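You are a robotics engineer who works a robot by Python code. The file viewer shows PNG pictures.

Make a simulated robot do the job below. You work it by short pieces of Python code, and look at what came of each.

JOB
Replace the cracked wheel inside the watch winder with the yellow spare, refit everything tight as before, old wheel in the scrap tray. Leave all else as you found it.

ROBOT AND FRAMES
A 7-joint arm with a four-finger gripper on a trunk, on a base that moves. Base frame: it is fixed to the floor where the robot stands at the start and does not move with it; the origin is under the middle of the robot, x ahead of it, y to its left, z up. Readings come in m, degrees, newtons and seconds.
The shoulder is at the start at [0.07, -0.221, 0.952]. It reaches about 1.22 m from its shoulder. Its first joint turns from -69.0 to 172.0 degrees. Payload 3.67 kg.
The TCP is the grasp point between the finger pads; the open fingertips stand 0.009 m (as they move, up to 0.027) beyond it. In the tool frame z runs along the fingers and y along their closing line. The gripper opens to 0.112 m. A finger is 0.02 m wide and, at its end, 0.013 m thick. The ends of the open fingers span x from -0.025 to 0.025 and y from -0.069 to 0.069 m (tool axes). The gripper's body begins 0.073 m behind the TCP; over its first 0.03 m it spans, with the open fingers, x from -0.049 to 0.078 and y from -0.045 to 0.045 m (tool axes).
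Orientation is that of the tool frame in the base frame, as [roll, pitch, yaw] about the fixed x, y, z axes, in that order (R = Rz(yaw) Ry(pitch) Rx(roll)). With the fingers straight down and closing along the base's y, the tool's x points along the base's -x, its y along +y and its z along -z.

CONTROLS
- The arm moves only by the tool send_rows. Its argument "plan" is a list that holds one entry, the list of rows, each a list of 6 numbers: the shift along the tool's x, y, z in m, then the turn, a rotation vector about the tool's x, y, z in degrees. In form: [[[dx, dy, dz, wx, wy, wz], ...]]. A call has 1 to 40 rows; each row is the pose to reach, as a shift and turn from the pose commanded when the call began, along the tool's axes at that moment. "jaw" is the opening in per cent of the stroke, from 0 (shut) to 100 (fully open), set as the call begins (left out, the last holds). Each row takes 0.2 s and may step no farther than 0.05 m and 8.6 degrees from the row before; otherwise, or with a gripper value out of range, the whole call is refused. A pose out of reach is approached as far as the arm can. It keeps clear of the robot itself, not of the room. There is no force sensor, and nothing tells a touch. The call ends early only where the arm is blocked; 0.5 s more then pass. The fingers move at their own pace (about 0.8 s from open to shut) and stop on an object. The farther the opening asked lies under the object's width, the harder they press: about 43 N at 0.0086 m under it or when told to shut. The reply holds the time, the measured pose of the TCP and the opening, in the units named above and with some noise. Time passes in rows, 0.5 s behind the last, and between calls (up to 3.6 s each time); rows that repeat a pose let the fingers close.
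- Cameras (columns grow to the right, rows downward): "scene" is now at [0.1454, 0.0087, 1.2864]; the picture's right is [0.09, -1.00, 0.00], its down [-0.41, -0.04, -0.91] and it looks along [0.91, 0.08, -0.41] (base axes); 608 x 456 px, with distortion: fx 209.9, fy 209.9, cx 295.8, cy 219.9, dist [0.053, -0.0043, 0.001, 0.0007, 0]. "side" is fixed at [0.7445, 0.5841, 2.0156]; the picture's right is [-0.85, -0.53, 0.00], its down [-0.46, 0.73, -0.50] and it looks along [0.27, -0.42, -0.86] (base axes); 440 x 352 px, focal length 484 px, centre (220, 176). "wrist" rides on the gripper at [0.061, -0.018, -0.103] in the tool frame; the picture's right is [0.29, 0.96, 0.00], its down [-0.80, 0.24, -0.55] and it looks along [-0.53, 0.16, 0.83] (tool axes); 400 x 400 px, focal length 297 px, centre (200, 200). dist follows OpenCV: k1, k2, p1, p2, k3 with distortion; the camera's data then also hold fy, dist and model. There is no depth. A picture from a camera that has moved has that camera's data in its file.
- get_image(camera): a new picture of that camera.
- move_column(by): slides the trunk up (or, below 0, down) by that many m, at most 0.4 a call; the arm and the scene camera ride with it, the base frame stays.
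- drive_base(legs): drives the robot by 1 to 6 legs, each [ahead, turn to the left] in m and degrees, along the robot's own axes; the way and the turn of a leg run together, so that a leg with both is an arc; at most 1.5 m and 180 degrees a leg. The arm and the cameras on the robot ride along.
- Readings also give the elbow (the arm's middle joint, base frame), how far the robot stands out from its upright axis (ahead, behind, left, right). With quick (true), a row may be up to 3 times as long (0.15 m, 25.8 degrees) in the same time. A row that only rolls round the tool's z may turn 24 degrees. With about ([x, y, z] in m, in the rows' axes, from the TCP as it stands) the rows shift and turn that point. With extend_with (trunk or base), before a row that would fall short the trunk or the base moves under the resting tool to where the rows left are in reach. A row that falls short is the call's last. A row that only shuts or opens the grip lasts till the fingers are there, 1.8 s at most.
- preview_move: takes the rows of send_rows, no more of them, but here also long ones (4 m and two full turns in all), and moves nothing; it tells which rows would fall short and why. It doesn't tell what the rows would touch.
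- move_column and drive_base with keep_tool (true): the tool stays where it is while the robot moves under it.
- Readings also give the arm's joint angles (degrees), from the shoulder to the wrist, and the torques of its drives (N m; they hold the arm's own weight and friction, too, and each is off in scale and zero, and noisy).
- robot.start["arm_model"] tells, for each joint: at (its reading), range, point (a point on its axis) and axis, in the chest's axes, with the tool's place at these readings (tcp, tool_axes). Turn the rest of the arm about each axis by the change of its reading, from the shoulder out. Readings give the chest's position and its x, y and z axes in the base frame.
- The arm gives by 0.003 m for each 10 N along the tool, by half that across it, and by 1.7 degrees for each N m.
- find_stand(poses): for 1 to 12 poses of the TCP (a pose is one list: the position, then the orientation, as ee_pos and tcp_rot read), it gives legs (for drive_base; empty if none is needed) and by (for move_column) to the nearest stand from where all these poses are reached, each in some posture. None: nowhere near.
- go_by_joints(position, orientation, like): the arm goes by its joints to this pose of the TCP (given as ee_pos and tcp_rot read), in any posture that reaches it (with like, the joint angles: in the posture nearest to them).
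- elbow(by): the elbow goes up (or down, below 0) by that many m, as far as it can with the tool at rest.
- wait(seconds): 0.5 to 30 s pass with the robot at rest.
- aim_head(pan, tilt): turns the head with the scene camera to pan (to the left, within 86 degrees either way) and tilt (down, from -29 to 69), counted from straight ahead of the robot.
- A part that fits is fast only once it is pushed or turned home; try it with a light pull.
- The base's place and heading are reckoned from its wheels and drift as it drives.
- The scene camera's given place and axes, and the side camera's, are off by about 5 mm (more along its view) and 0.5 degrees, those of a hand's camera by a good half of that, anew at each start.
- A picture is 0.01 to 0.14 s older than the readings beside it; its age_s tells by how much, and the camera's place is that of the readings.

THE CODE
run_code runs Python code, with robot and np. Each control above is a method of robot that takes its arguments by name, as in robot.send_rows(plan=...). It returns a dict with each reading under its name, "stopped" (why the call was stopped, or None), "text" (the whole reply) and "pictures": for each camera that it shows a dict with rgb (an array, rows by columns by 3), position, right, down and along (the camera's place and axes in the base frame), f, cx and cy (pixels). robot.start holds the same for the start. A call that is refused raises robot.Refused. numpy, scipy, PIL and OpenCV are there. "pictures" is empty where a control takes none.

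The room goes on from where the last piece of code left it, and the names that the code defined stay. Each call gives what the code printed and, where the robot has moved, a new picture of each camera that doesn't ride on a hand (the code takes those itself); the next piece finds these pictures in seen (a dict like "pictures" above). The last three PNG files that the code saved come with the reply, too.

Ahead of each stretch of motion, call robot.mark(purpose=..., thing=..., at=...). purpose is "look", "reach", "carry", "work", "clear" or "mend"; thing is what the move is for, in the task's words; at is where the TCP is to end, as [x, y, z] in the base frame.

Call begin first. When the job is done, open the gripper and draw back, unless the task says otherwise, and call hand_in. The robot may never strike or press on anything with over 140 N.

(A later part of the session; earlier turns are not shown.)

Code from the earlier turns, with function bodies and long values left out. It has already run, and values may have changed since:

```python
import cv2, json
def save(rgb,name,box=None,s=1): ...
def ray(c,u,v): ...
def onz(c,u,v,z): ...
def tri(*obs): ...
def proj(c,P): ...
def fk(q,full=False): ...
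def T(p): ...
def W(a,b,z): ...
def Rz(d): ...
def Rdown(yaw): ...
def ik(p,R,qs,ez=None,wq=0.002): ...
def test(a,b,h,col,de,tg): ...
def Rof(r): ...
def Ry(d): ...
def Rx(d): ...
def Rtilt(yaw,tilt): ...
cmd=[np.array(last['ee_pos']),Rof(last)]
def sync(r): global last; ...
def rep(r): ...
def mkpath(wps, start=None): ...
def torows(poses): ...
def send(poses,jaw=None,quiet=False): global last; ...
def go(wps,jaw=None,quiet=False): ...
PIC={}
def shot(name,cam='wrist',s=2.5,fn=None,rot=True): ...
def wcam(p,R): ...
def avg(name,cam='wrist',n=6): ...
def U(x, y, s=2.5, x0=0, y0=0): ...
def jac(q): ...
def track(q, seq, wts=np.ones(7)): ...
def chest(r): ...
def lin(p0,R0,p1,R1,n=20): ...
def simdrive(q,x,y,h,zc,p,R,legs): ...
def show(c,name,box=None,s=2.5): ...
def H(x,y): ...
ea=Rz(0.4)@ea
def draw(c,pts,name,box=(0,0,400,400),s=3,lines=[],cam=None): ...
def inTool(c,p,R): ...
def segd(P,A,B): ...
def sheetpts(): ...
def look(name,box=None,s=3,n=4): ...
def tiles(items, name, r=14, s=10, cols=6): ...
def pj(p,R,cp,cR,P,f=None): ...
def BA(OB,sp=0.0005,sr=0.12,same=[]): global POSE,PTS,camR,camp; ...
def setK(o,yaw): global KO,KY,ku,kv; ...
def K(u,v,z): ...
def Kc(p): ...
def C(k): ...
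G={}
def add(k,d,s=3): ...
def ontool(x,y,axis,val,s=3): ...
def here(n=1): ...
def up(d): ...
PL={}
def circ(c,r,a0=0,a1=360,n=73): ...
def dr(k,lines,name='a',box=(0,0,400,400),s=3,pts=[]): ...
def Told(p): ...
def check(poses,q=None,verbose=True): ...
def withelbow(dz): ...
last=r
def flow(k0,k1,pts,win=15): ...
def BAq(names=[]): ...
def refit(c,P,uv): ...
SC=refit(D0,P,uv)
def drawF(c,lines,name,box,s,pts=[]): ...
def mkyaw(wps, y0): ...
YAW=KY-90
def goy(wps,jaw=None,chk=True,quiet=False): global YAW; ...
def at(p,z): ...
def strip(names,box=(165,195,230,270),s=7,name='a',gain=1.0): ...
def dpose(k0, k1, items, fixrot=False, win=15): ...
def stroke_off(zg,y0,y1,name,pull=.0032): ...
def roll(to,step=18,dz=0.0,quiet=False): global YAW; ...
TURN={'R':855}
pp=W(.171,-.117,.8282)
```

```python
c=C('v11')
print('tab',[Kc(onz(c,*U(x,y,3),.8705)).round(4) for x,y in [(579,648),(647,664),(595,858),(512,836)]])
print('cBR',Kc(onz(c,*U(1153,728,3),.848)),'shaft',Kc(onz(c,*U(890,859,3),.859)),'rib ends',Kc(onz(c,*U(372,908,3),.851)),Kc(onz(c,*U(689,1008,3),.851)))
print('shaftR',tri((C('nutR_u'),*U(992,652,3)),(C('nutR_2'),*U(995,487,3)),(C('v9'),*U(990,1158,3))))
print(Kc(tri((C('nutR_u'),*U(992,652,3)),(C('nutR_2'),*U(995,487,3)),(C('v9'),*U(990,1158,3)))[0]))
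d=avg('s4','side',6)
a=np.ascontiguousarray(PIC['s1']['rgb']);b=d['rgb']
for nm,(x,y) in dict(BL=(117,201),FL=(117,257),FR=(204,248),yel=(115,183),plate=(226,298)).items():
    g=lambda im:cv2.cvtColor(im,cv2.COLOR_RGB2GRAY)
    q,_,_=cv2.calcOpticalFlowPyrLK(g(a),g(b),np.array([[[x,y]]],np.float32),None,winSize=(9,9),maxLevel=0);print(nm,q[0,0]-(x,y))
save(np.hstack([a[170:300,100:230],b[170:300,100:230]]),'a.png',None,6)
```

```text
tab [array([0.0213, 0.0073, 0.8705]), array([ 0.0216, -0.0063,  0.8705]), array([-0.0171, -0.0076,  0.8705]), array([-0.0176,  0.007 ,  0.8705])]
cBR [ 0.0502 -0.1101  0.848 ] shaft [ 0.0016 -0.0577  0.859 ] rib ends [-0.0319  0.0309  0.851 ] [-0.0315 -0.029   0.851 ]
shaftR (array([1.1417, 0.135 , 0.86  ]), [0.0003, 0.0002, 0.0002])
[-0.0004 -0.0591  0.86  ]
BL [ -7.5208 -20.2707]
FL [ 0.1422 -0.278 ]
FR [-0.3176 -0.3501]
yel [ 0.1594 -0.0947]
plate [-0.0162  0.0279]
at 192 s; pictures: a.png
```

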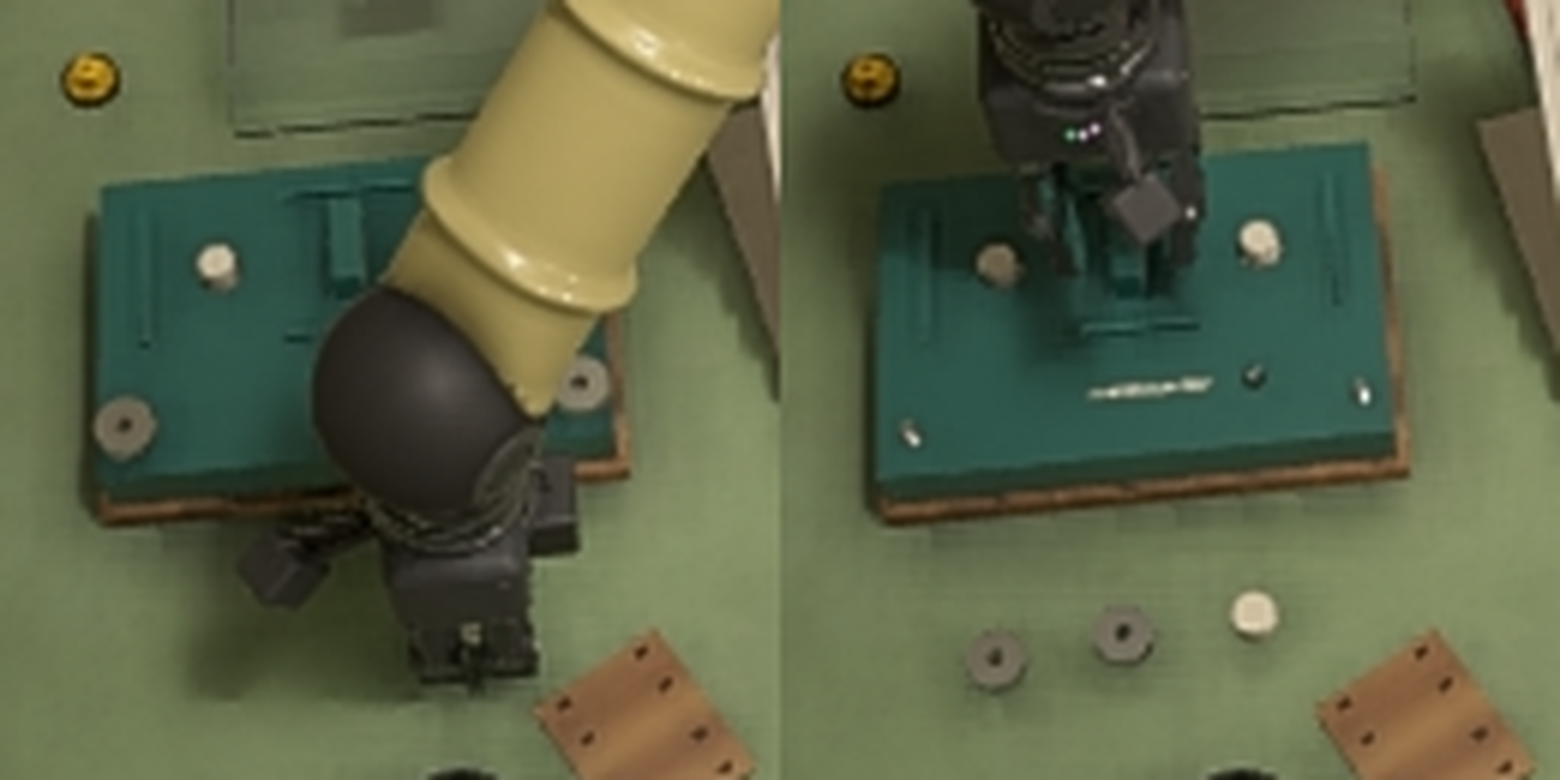

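```python
G['cover']=(K(.0012,-.0003,.8765),KY)
robot.mark(purpose='reach',thing='cover',at=G['cover'][0].tolist())
r=goy([(*G['cover'],.014)],jaw=23,chk=False);c=look('cov_0')
r=send(here(1),jaw=0);c=look('cov_g')
robot.mark(purpose='carry',thing='cover',at=W(.1,-.46,.84).tolist())
r=go([(up(.008),cmd[1],.003)]);c=look('cov_l')
```

```text
t 193.4 stop None p [1.1875 0.17   0.8766] T [ 0.3209 -0.218   0.8766] yaw -51.4 zax [-0.004 -0.001 -1.   ] w 0.0252 
  q [98.7, 37.2, 45.6, 96.0, 94.2, 50.8, -76.0] elbT [ 0.3  -0.59  1.4 ] chest z 1.3597 
  tq [45.13, -0.98, 16.07, -1.24, 0.17, -0.47, 0.02]
  err mm [-1.1806 -0.4527  0.1   ]
cov_0 cam in cmd frame [  61.0788  -22.109  -103.2   ] [0.22 0.55 0.06]
t 193.9 stop None p [1.1888 0.1696 0.8755] T [ 0.3222 -0.2175  0.8755] yaw -51.4 zax [-0.004 -0.001 -1.   ] w 0.014 
  q [98.6, 37.1, 45.7, 95.9, 94.3, 50.8, -76.1] elbT [ 0.3  -0.59  1.4 ] chest z 1.3597 
  tq [46.68, -2.34, 16.02, -1.31, 0.11, -0.42, -0.07]
  err mm [ 0.1194 -0.8527 -1.    ]
cov_g cam in cmd frame [  60.2844  -20.3121 -102.9   ] [0.35 0.6  0.23]
t 195.1 stop None p [1.1878 0.17   0.8825] T [ 0.3212 -0.2178  0.8825] yaw -51.4 zax [-0.004 -0.001 -1.   ] w 0.014 
  q [99.4, 37.4, 45.7, 96.6, 94.3, 51.2, -75.8] elbT [ 0.3  -0.59  1.4 ] chest z 1.3597 
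  tq [46.95, -1.89, 16.35, -1.05, 0.23, -0.5, 0.03]
  err mm [-0.8806 -0.4527 -2.    ]
cov_l cam in cmd frame [  61.0014  -21.5311 -102.2   ] [0.21 0.58 0.07]
at 195 s; pictures: scene, side, cov_0.png, cov_g.png, cov_l.png
```

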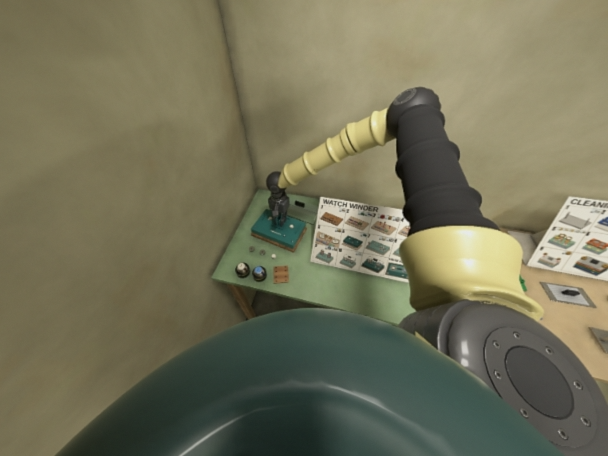

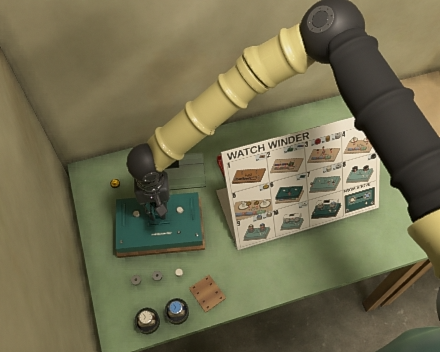

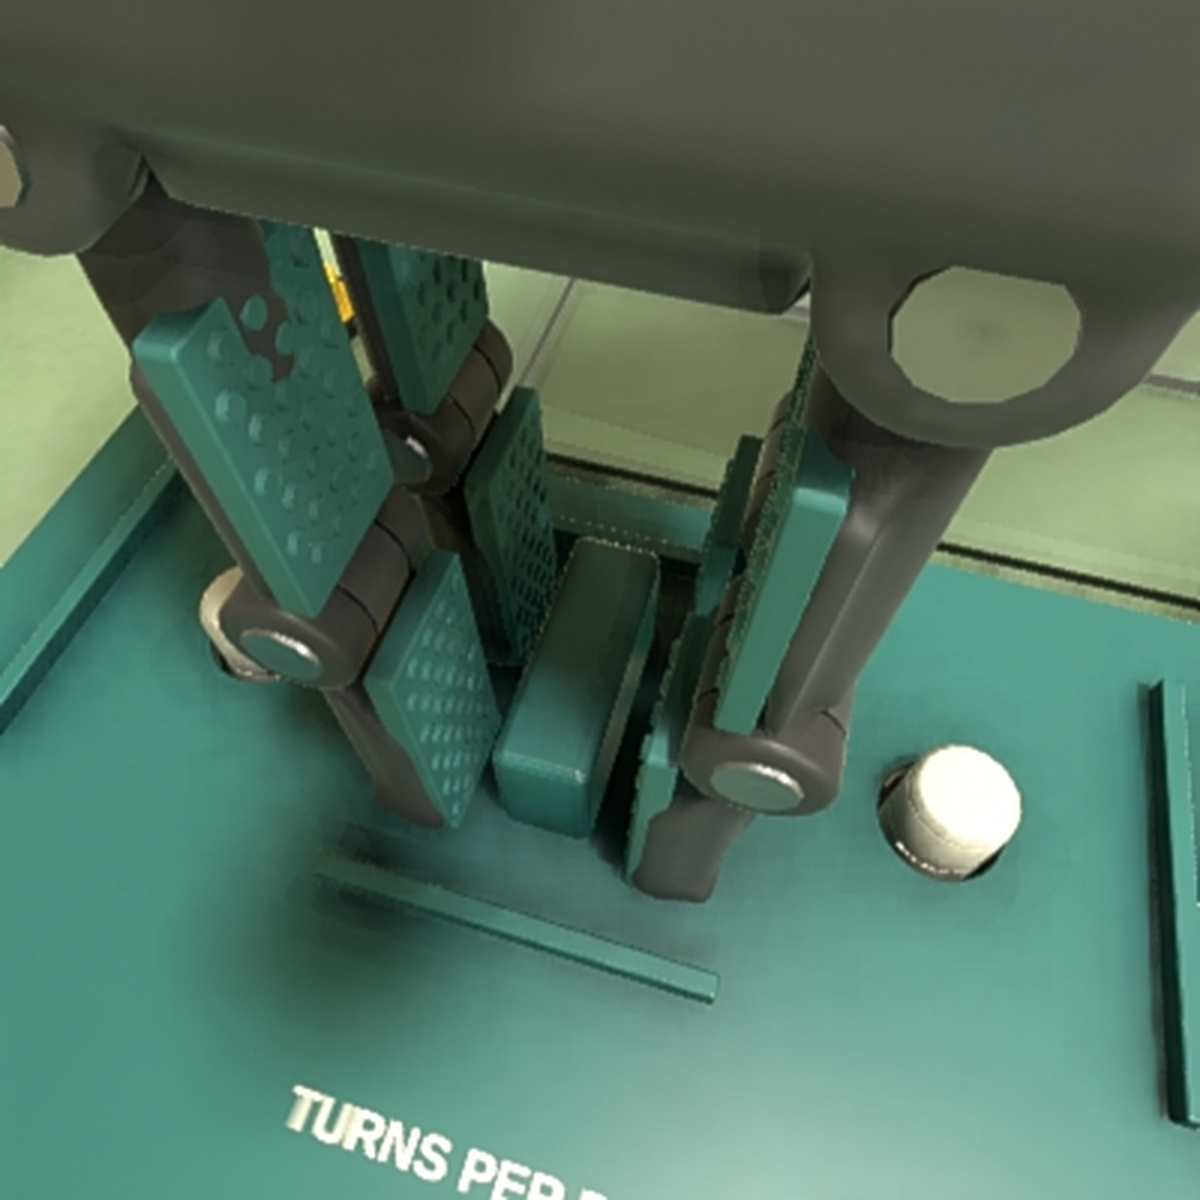

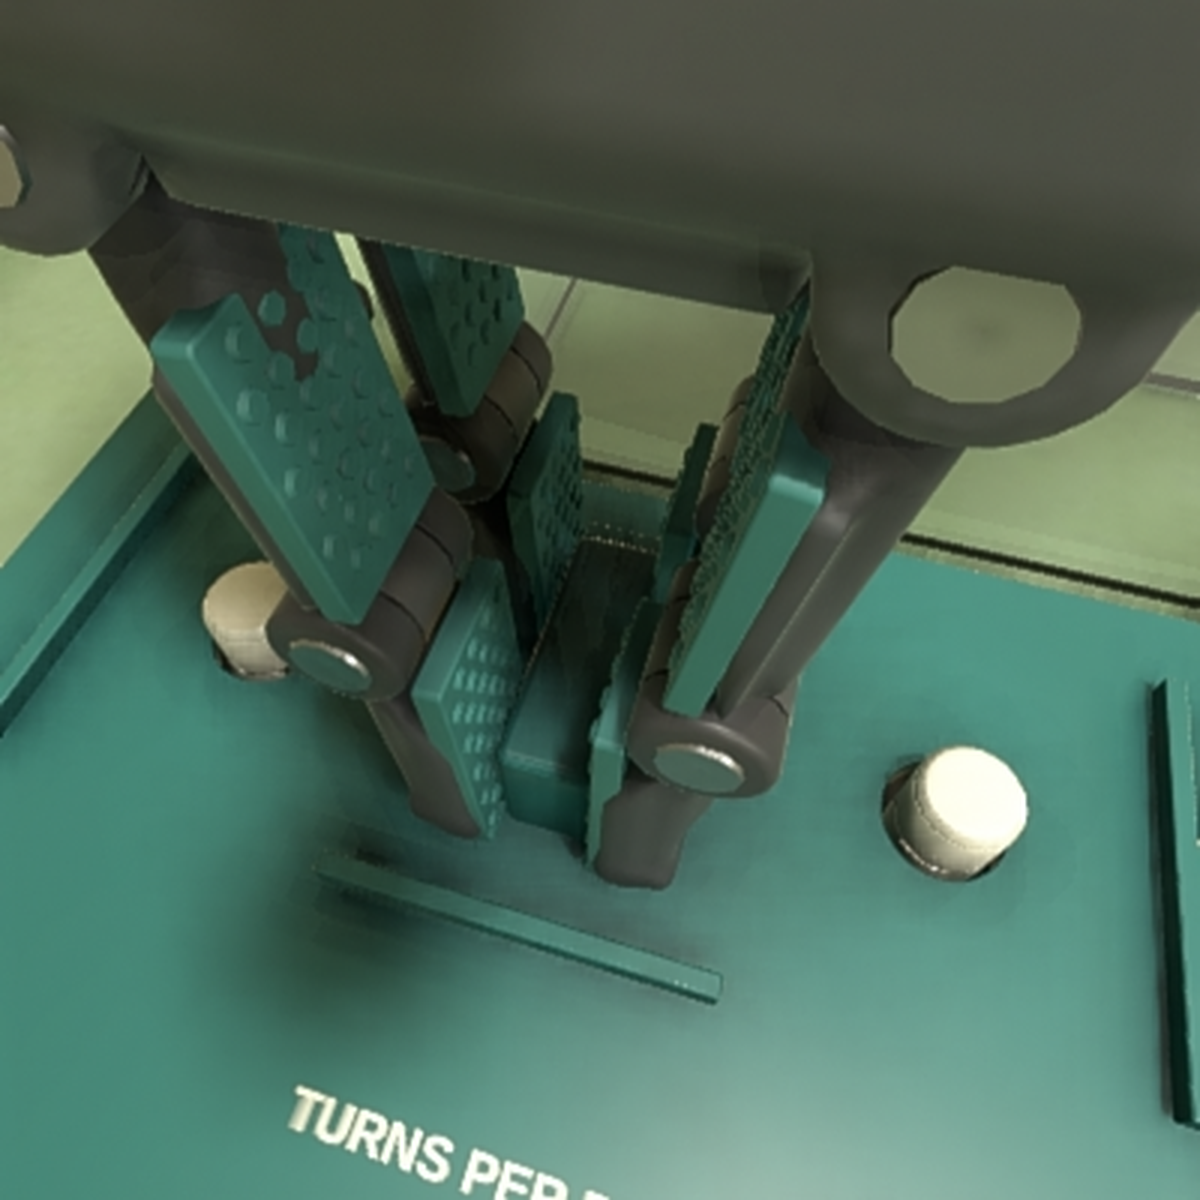

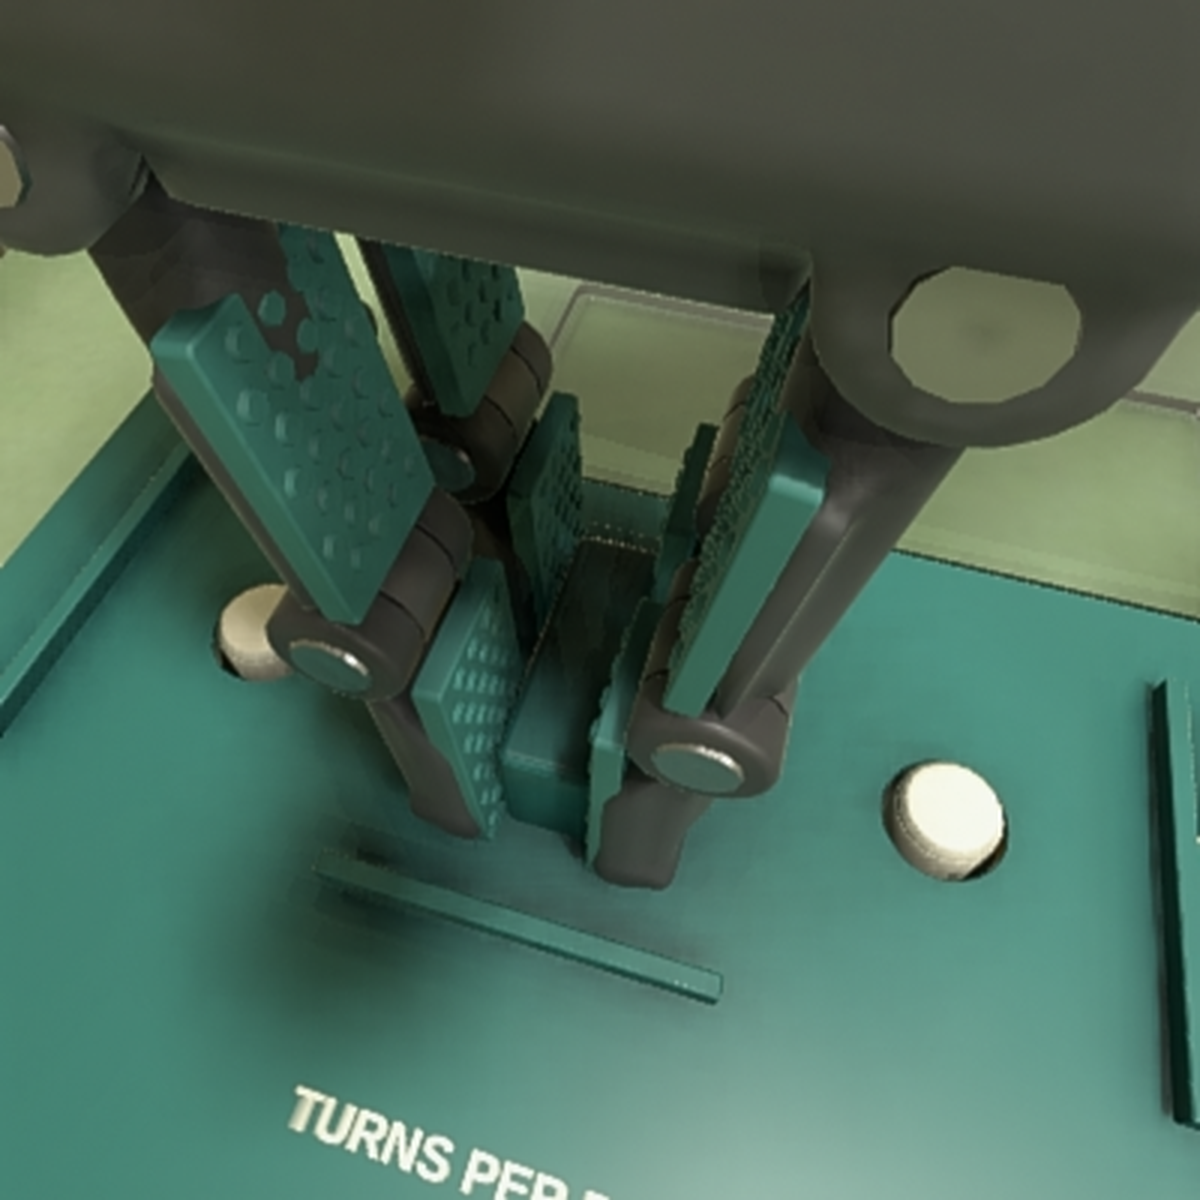

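```python
def zon(k,xy,P,s=3):
    o,d=ray(C(k),*U(*xy,s));t=((P[:2]-o[:2])@d[:2])/(d[:2]@d[:2]);return o[2]+t*d[2]
print('cover top/bottom',zon('nutR_u',(487,848),PTS['cFR']),zon('nutR_u',(501,892),PTS['cFR']),zon('nutR_2',(482,804),PTS['cFR']),zon('nutR_2',(495,867),PTS['cFR']))
r=go([(G['cover'][0]+[0,0,.018],cmd[1],.005)]);c=look('cov_u')
r=go([(G['cover'][0]+[0,0,.07],cmd[1],.018)]);c=look('cov_h')
```

```text
cover top/bottom 0.8458094987845481 0.8165732198227135 0.8476635259073817 0.8165943183768242
t 196.1 stop None p [1.1874 0.1694 0.8942] T [ 0.3213 -0.2185  0.8942] yaw -51.4 zax [-0.004 -0.001 -1.   ] w 0.014 
  q [100.2, 37.7, 45.8, 97.1, 94.8, 51.8, -76.0] elbT [ 0.3  -0.6   1.41] chest z 1.3597 
  tq [45.41, -2.08, 17.01, -1.94, 0.36, -0.24, -0.02]
  err mm [-1.2806 -1.0527 -0.3   ]
cov_u cam in cmd frame [  61.4546  -21.2973 -103.2   ] [0.24 0.57 0.02]
t 197.5 stop None p [1.1882 0.1696 0.9459] T [ 0.3217 -0.2179  0.9459] yaw -51.4 zax [-0.004 -0.001 -1.   ] w 0.014 
  q [104.4, 39.2, 46.6, 99.6, 97.0, 55.0, -76.7] elbT [ 0.3  -0.61  1.44] chest z 1.3597 
  tq [44.53, -3.66, 18.02, -2.24, 0.39, -0.31, -0.07]
  err mm [-0.4806 -0.8527 -0.6   ]
cov_h cam in cmd frame [  60.0499  -20.4992 -102.    ] [0.29 0.51 0.04]
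at 198 s; pictures: scene, side, cov_u.png, cov_h.png
```

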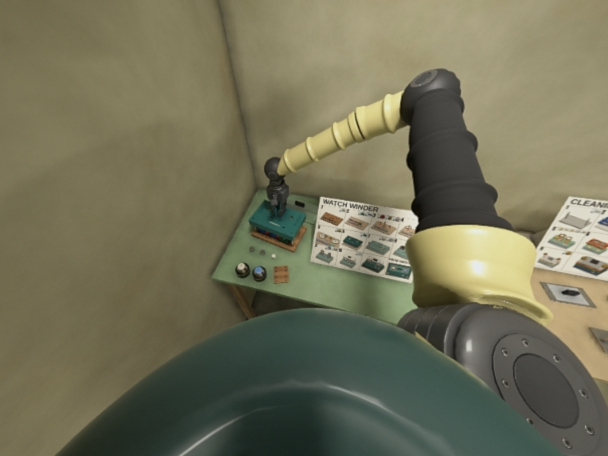

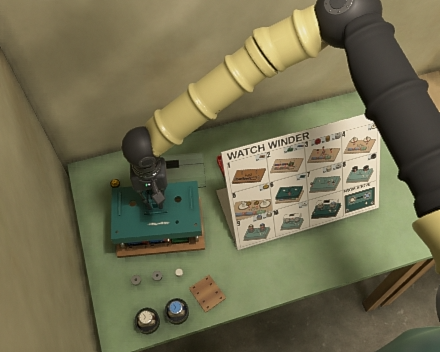

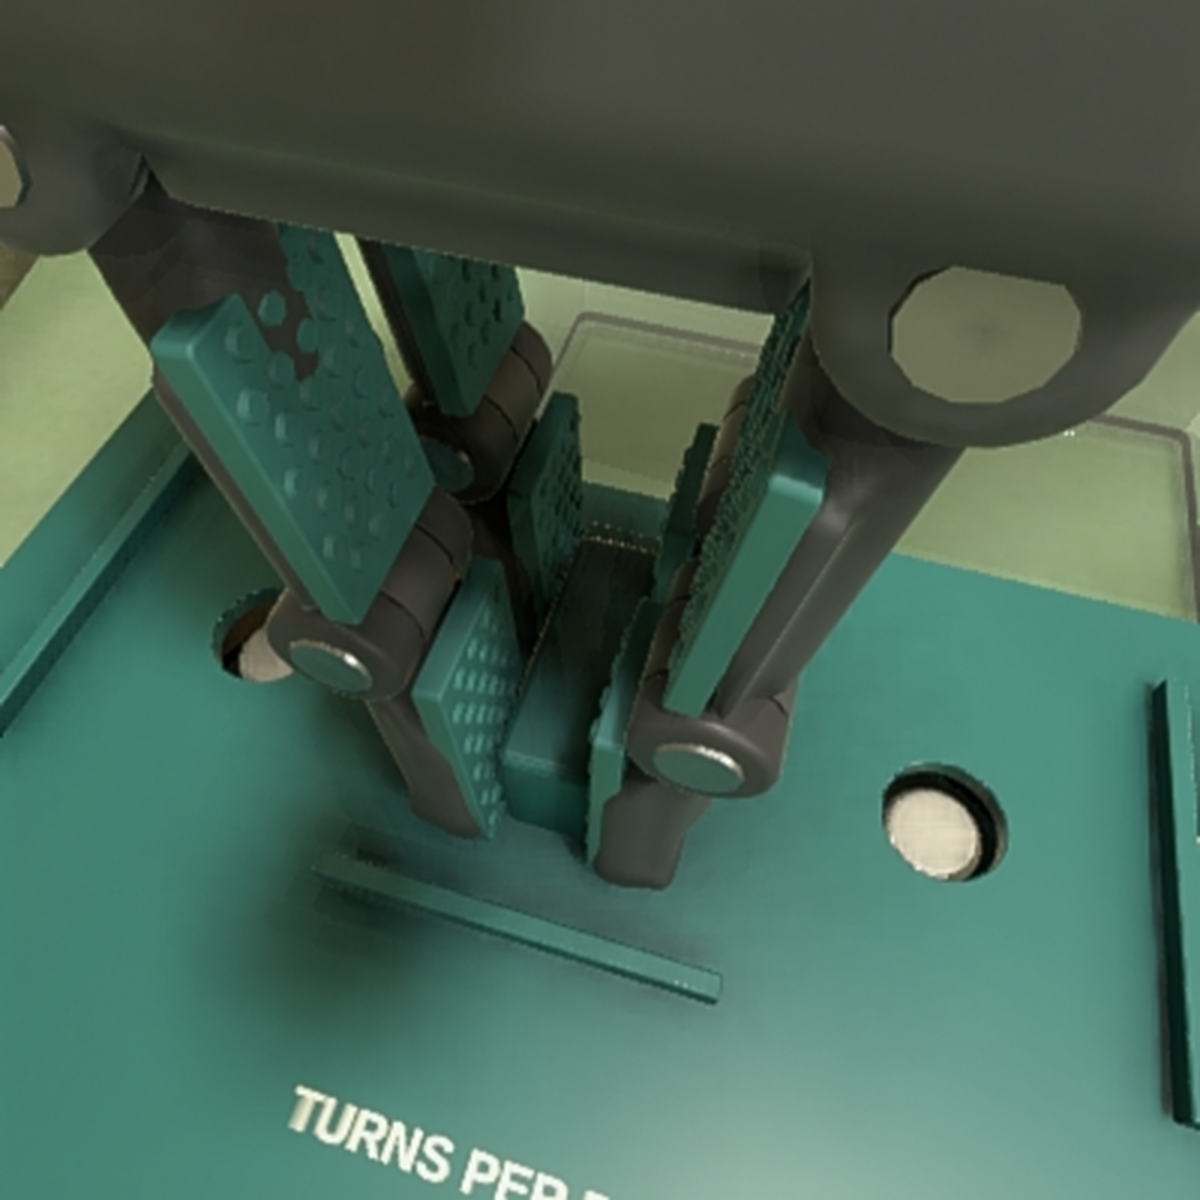

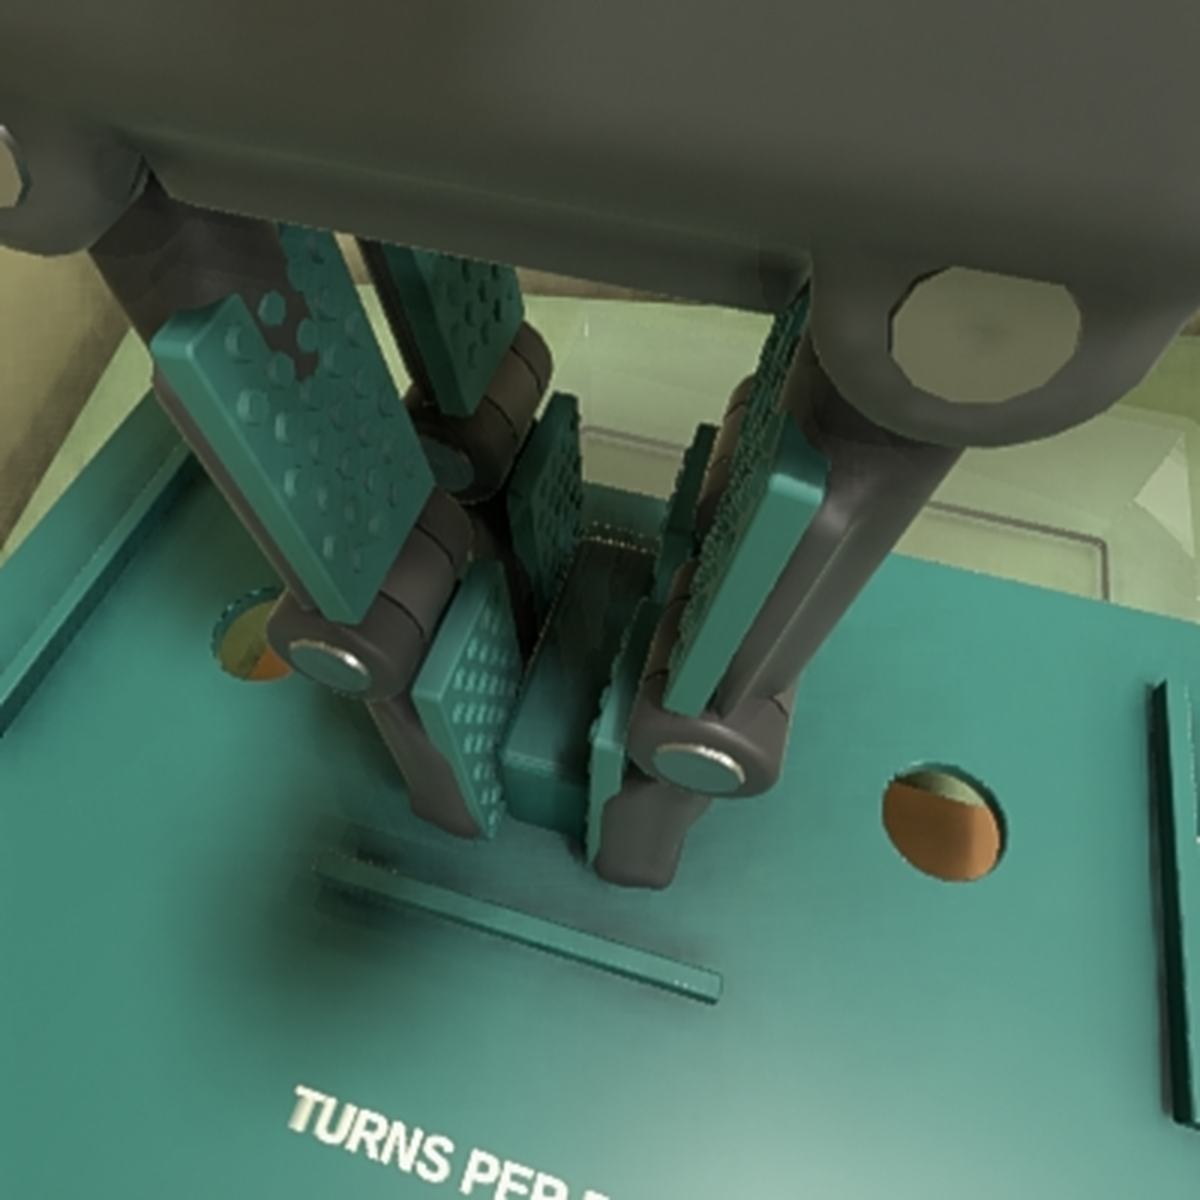

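```python
TY=np.degrees(np.arctan2(ea[1],ea[0]));print(TY)
pp=W(.105,-.462,.859)
robot.mark(purpose='carry',thing='cover',at=pp.tolist())
r=goy([(W(.105,-.225,.9465),TY,.04,.06),(at(pp,.93),TY,.04,.03),(at(pp,.872),TY,.025),(pp,TY,.006)]);c=look('cov_p')
d=avg('s5','side',6);save(d['rgb'][180:275,100:220],'a.png',None,11)
```

```text
-39.85318526312575
rows 16 q end [104.  56.  28. 134.  56.  50. -56.] margin [ 57.  58. 101.   5.  68.  60.  97.] sheet clear upper/fore/hand [0.169 0.138 0.028] elbow z min 1.40
t 200.9 stop None p [0.8637 0.1212 0.8599] T [ 0.1036 -0.463   0.8599] yaw -39.7 zax [-0.004 -0.002 -1.   ] w 0.014 
  q [103.7, 57.0, 28.6, 134.4, 55.9, 50.9, -56.7] elbT [ 0.28 -0.78  1.4 ] chest z 1.3601 
  tq [26.24, -4.14, 9.61, 6.57, 0.61, -0.67, -0.15]
  err mm [-1.667   0.1238  0.9   ]
cov_p cam in cmd frame [  62.0325  -20.3572 -103.7   ] [ 0.28  0.72 -0.12]
at 201 s; pictures: scene, side, cov_p.png, a.png
```

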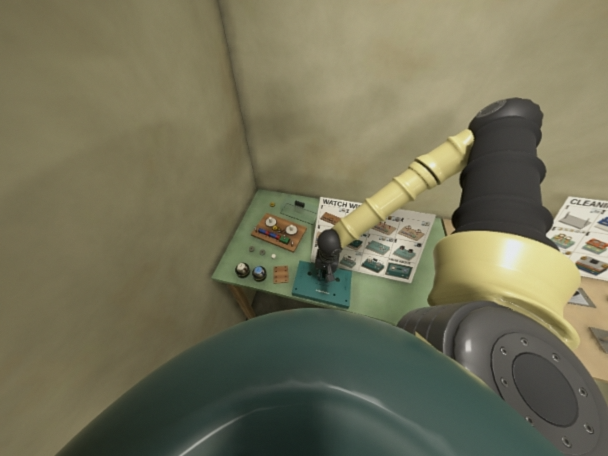

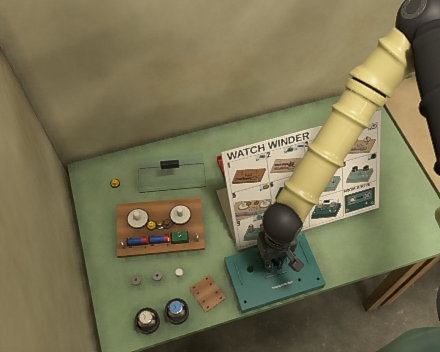

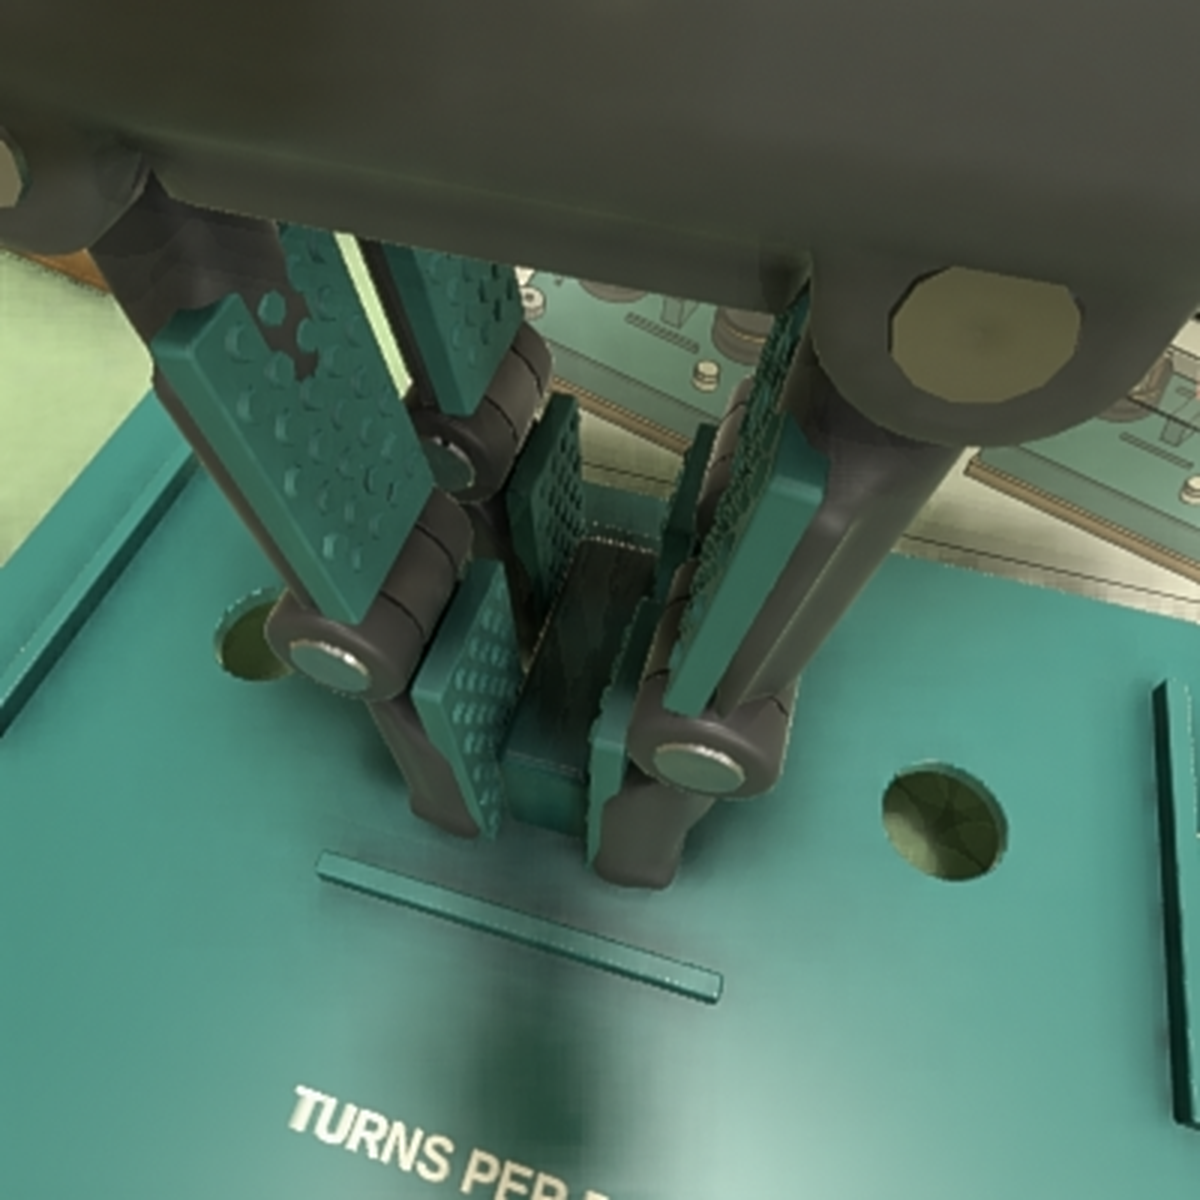

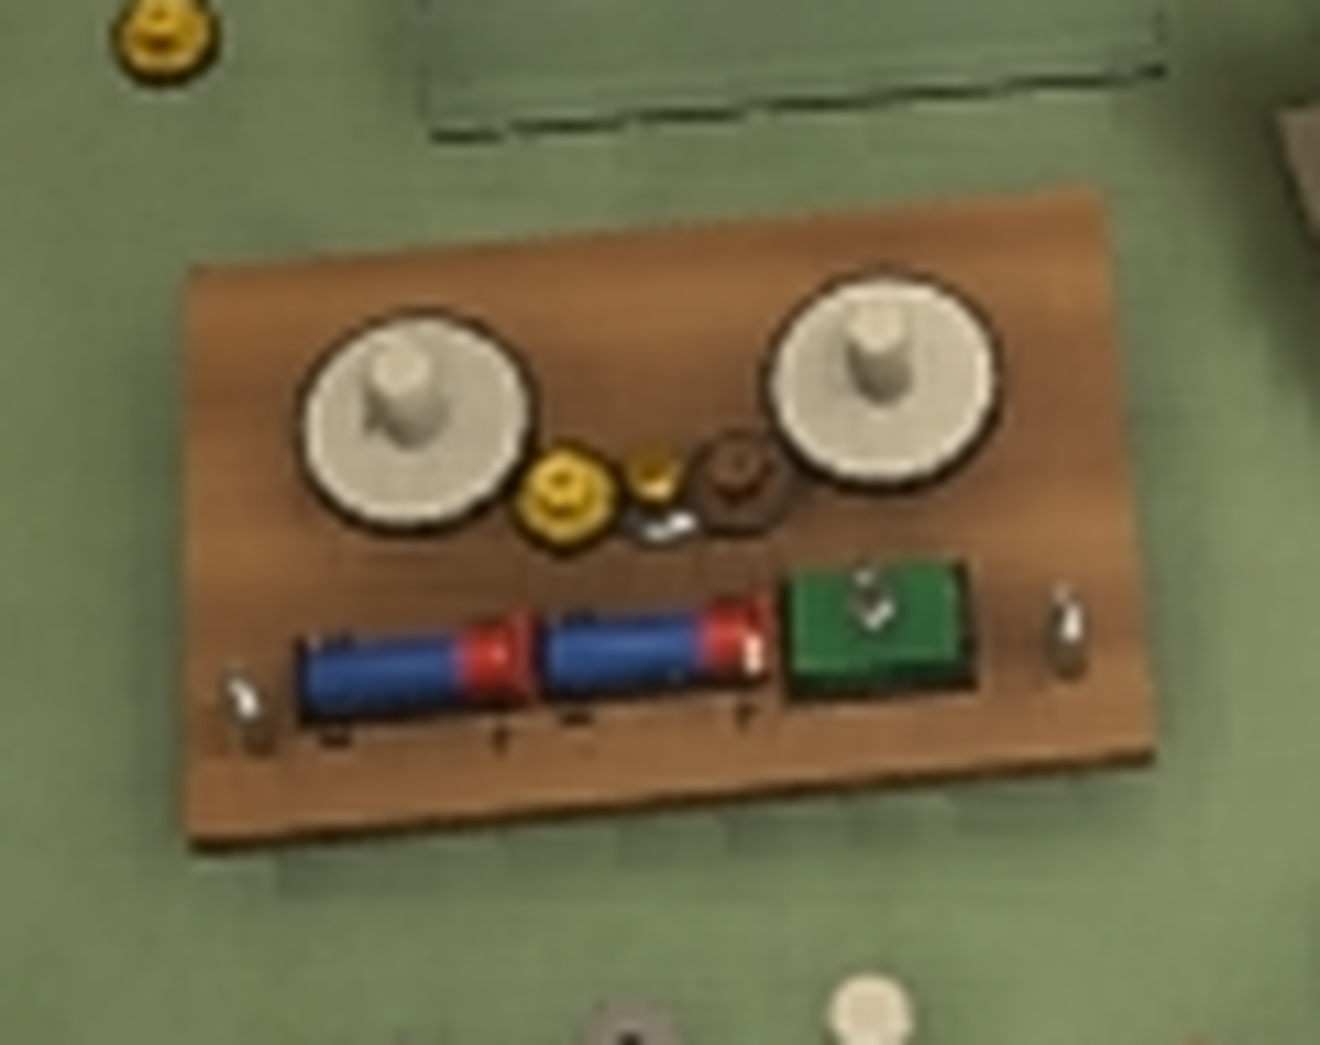

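```python
PL['cover']=(at(cmd[0],.860),YAW)
robot.mark(purpose='clear',thing='cover',at=up(.05).tolist())
r=send(here(1),jaw=24);c=look('cov_r')
for z in (.835,.845): print(Kc(onz(SC,100+741.5/11-.5,180+463.5/11-.5,z)),Kc(onz(SC,100+652.5/11-.5,180+466.5/11-.5,z)),Kc(onz(SC,100+562.5/11-.5,180+476.5/11-.5,z)))
robot.mark(purpose='reach',thing='cracked wheel',at=K(-.02,-.021,.86).tolist())
r=goy([(up(.05),YAW,.035,.025),(W(.12,-.27,.93),KY-20,.04,.06),(K(-.025,-.021,.915),KY-45,.04)],jaw=60);c=look('w1');show(c,'a',(120,170,300,350),7)
```

```text
t 201.5 stop None p [0.8636 0.1213 0.8598] T [ 0.1035 -0.463   0.8598] yaw -39.6 zax [-0.001  0.001 -1.   ] w 0.0266 
  q [103.7, 57.0, 28.5, 134.4, 55.7, 50.8, -56.7] elbT [ 0.28 -0.78  1.4 ] chest z 1.3601 
  tq [25.1, -4.6, 10.8, 5.94, 0.1, -0.32, 0.07]
  err mm [-1.767   0.2238  0.8   ]
cov_r cam in cmd frame [  62.2361  -21.8298 -104.5   ] [ 0.13  0.64 -0.19]
[-0.0215 -0.0227  0.835 ] [-0.02  -0.001  0.835] [-0.0204  0.021   0.835 ]
[-0.0263 -0.0235  0.845 ] [-0.0248 -0.0019  0.845 ] [-0.0252  0.0199  0.845 ]
rows 12 q end [100.  41.  49. 103.  91.  55. -27.] margin [ 60.  64.  98.   7.  73.  60. 114.] sheet clear upper/fore/hand [0.181 0.105 0.035] elbow z min 1.41
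t 204.4 stop None p [1.1554 0.1765 0.9141] T [ 0.2921 -0.2336  0.9141] yaw -96.4 zax [-0.002  0.    -1.   ] w 0.0665 
  q [100.5, 41.4, 48.9, 103.3, 90.5, 55.2, -26.7] elbT [ 0.3  -0.63  1.41] chest z 1.359 
  tq [42.81, -2.59, 16.88, -0.13, 0.32, -0.45, -0.1]
  err mm [-0.7584 -1.5179 -0.9   ]
w1 cam in cmd frame [  59.5842  -21.2395 -102.3   ] [0.17 0.44 0.04]
at 204 s; pictures: scene, side, cov_r.png, w1.png, a.png
```

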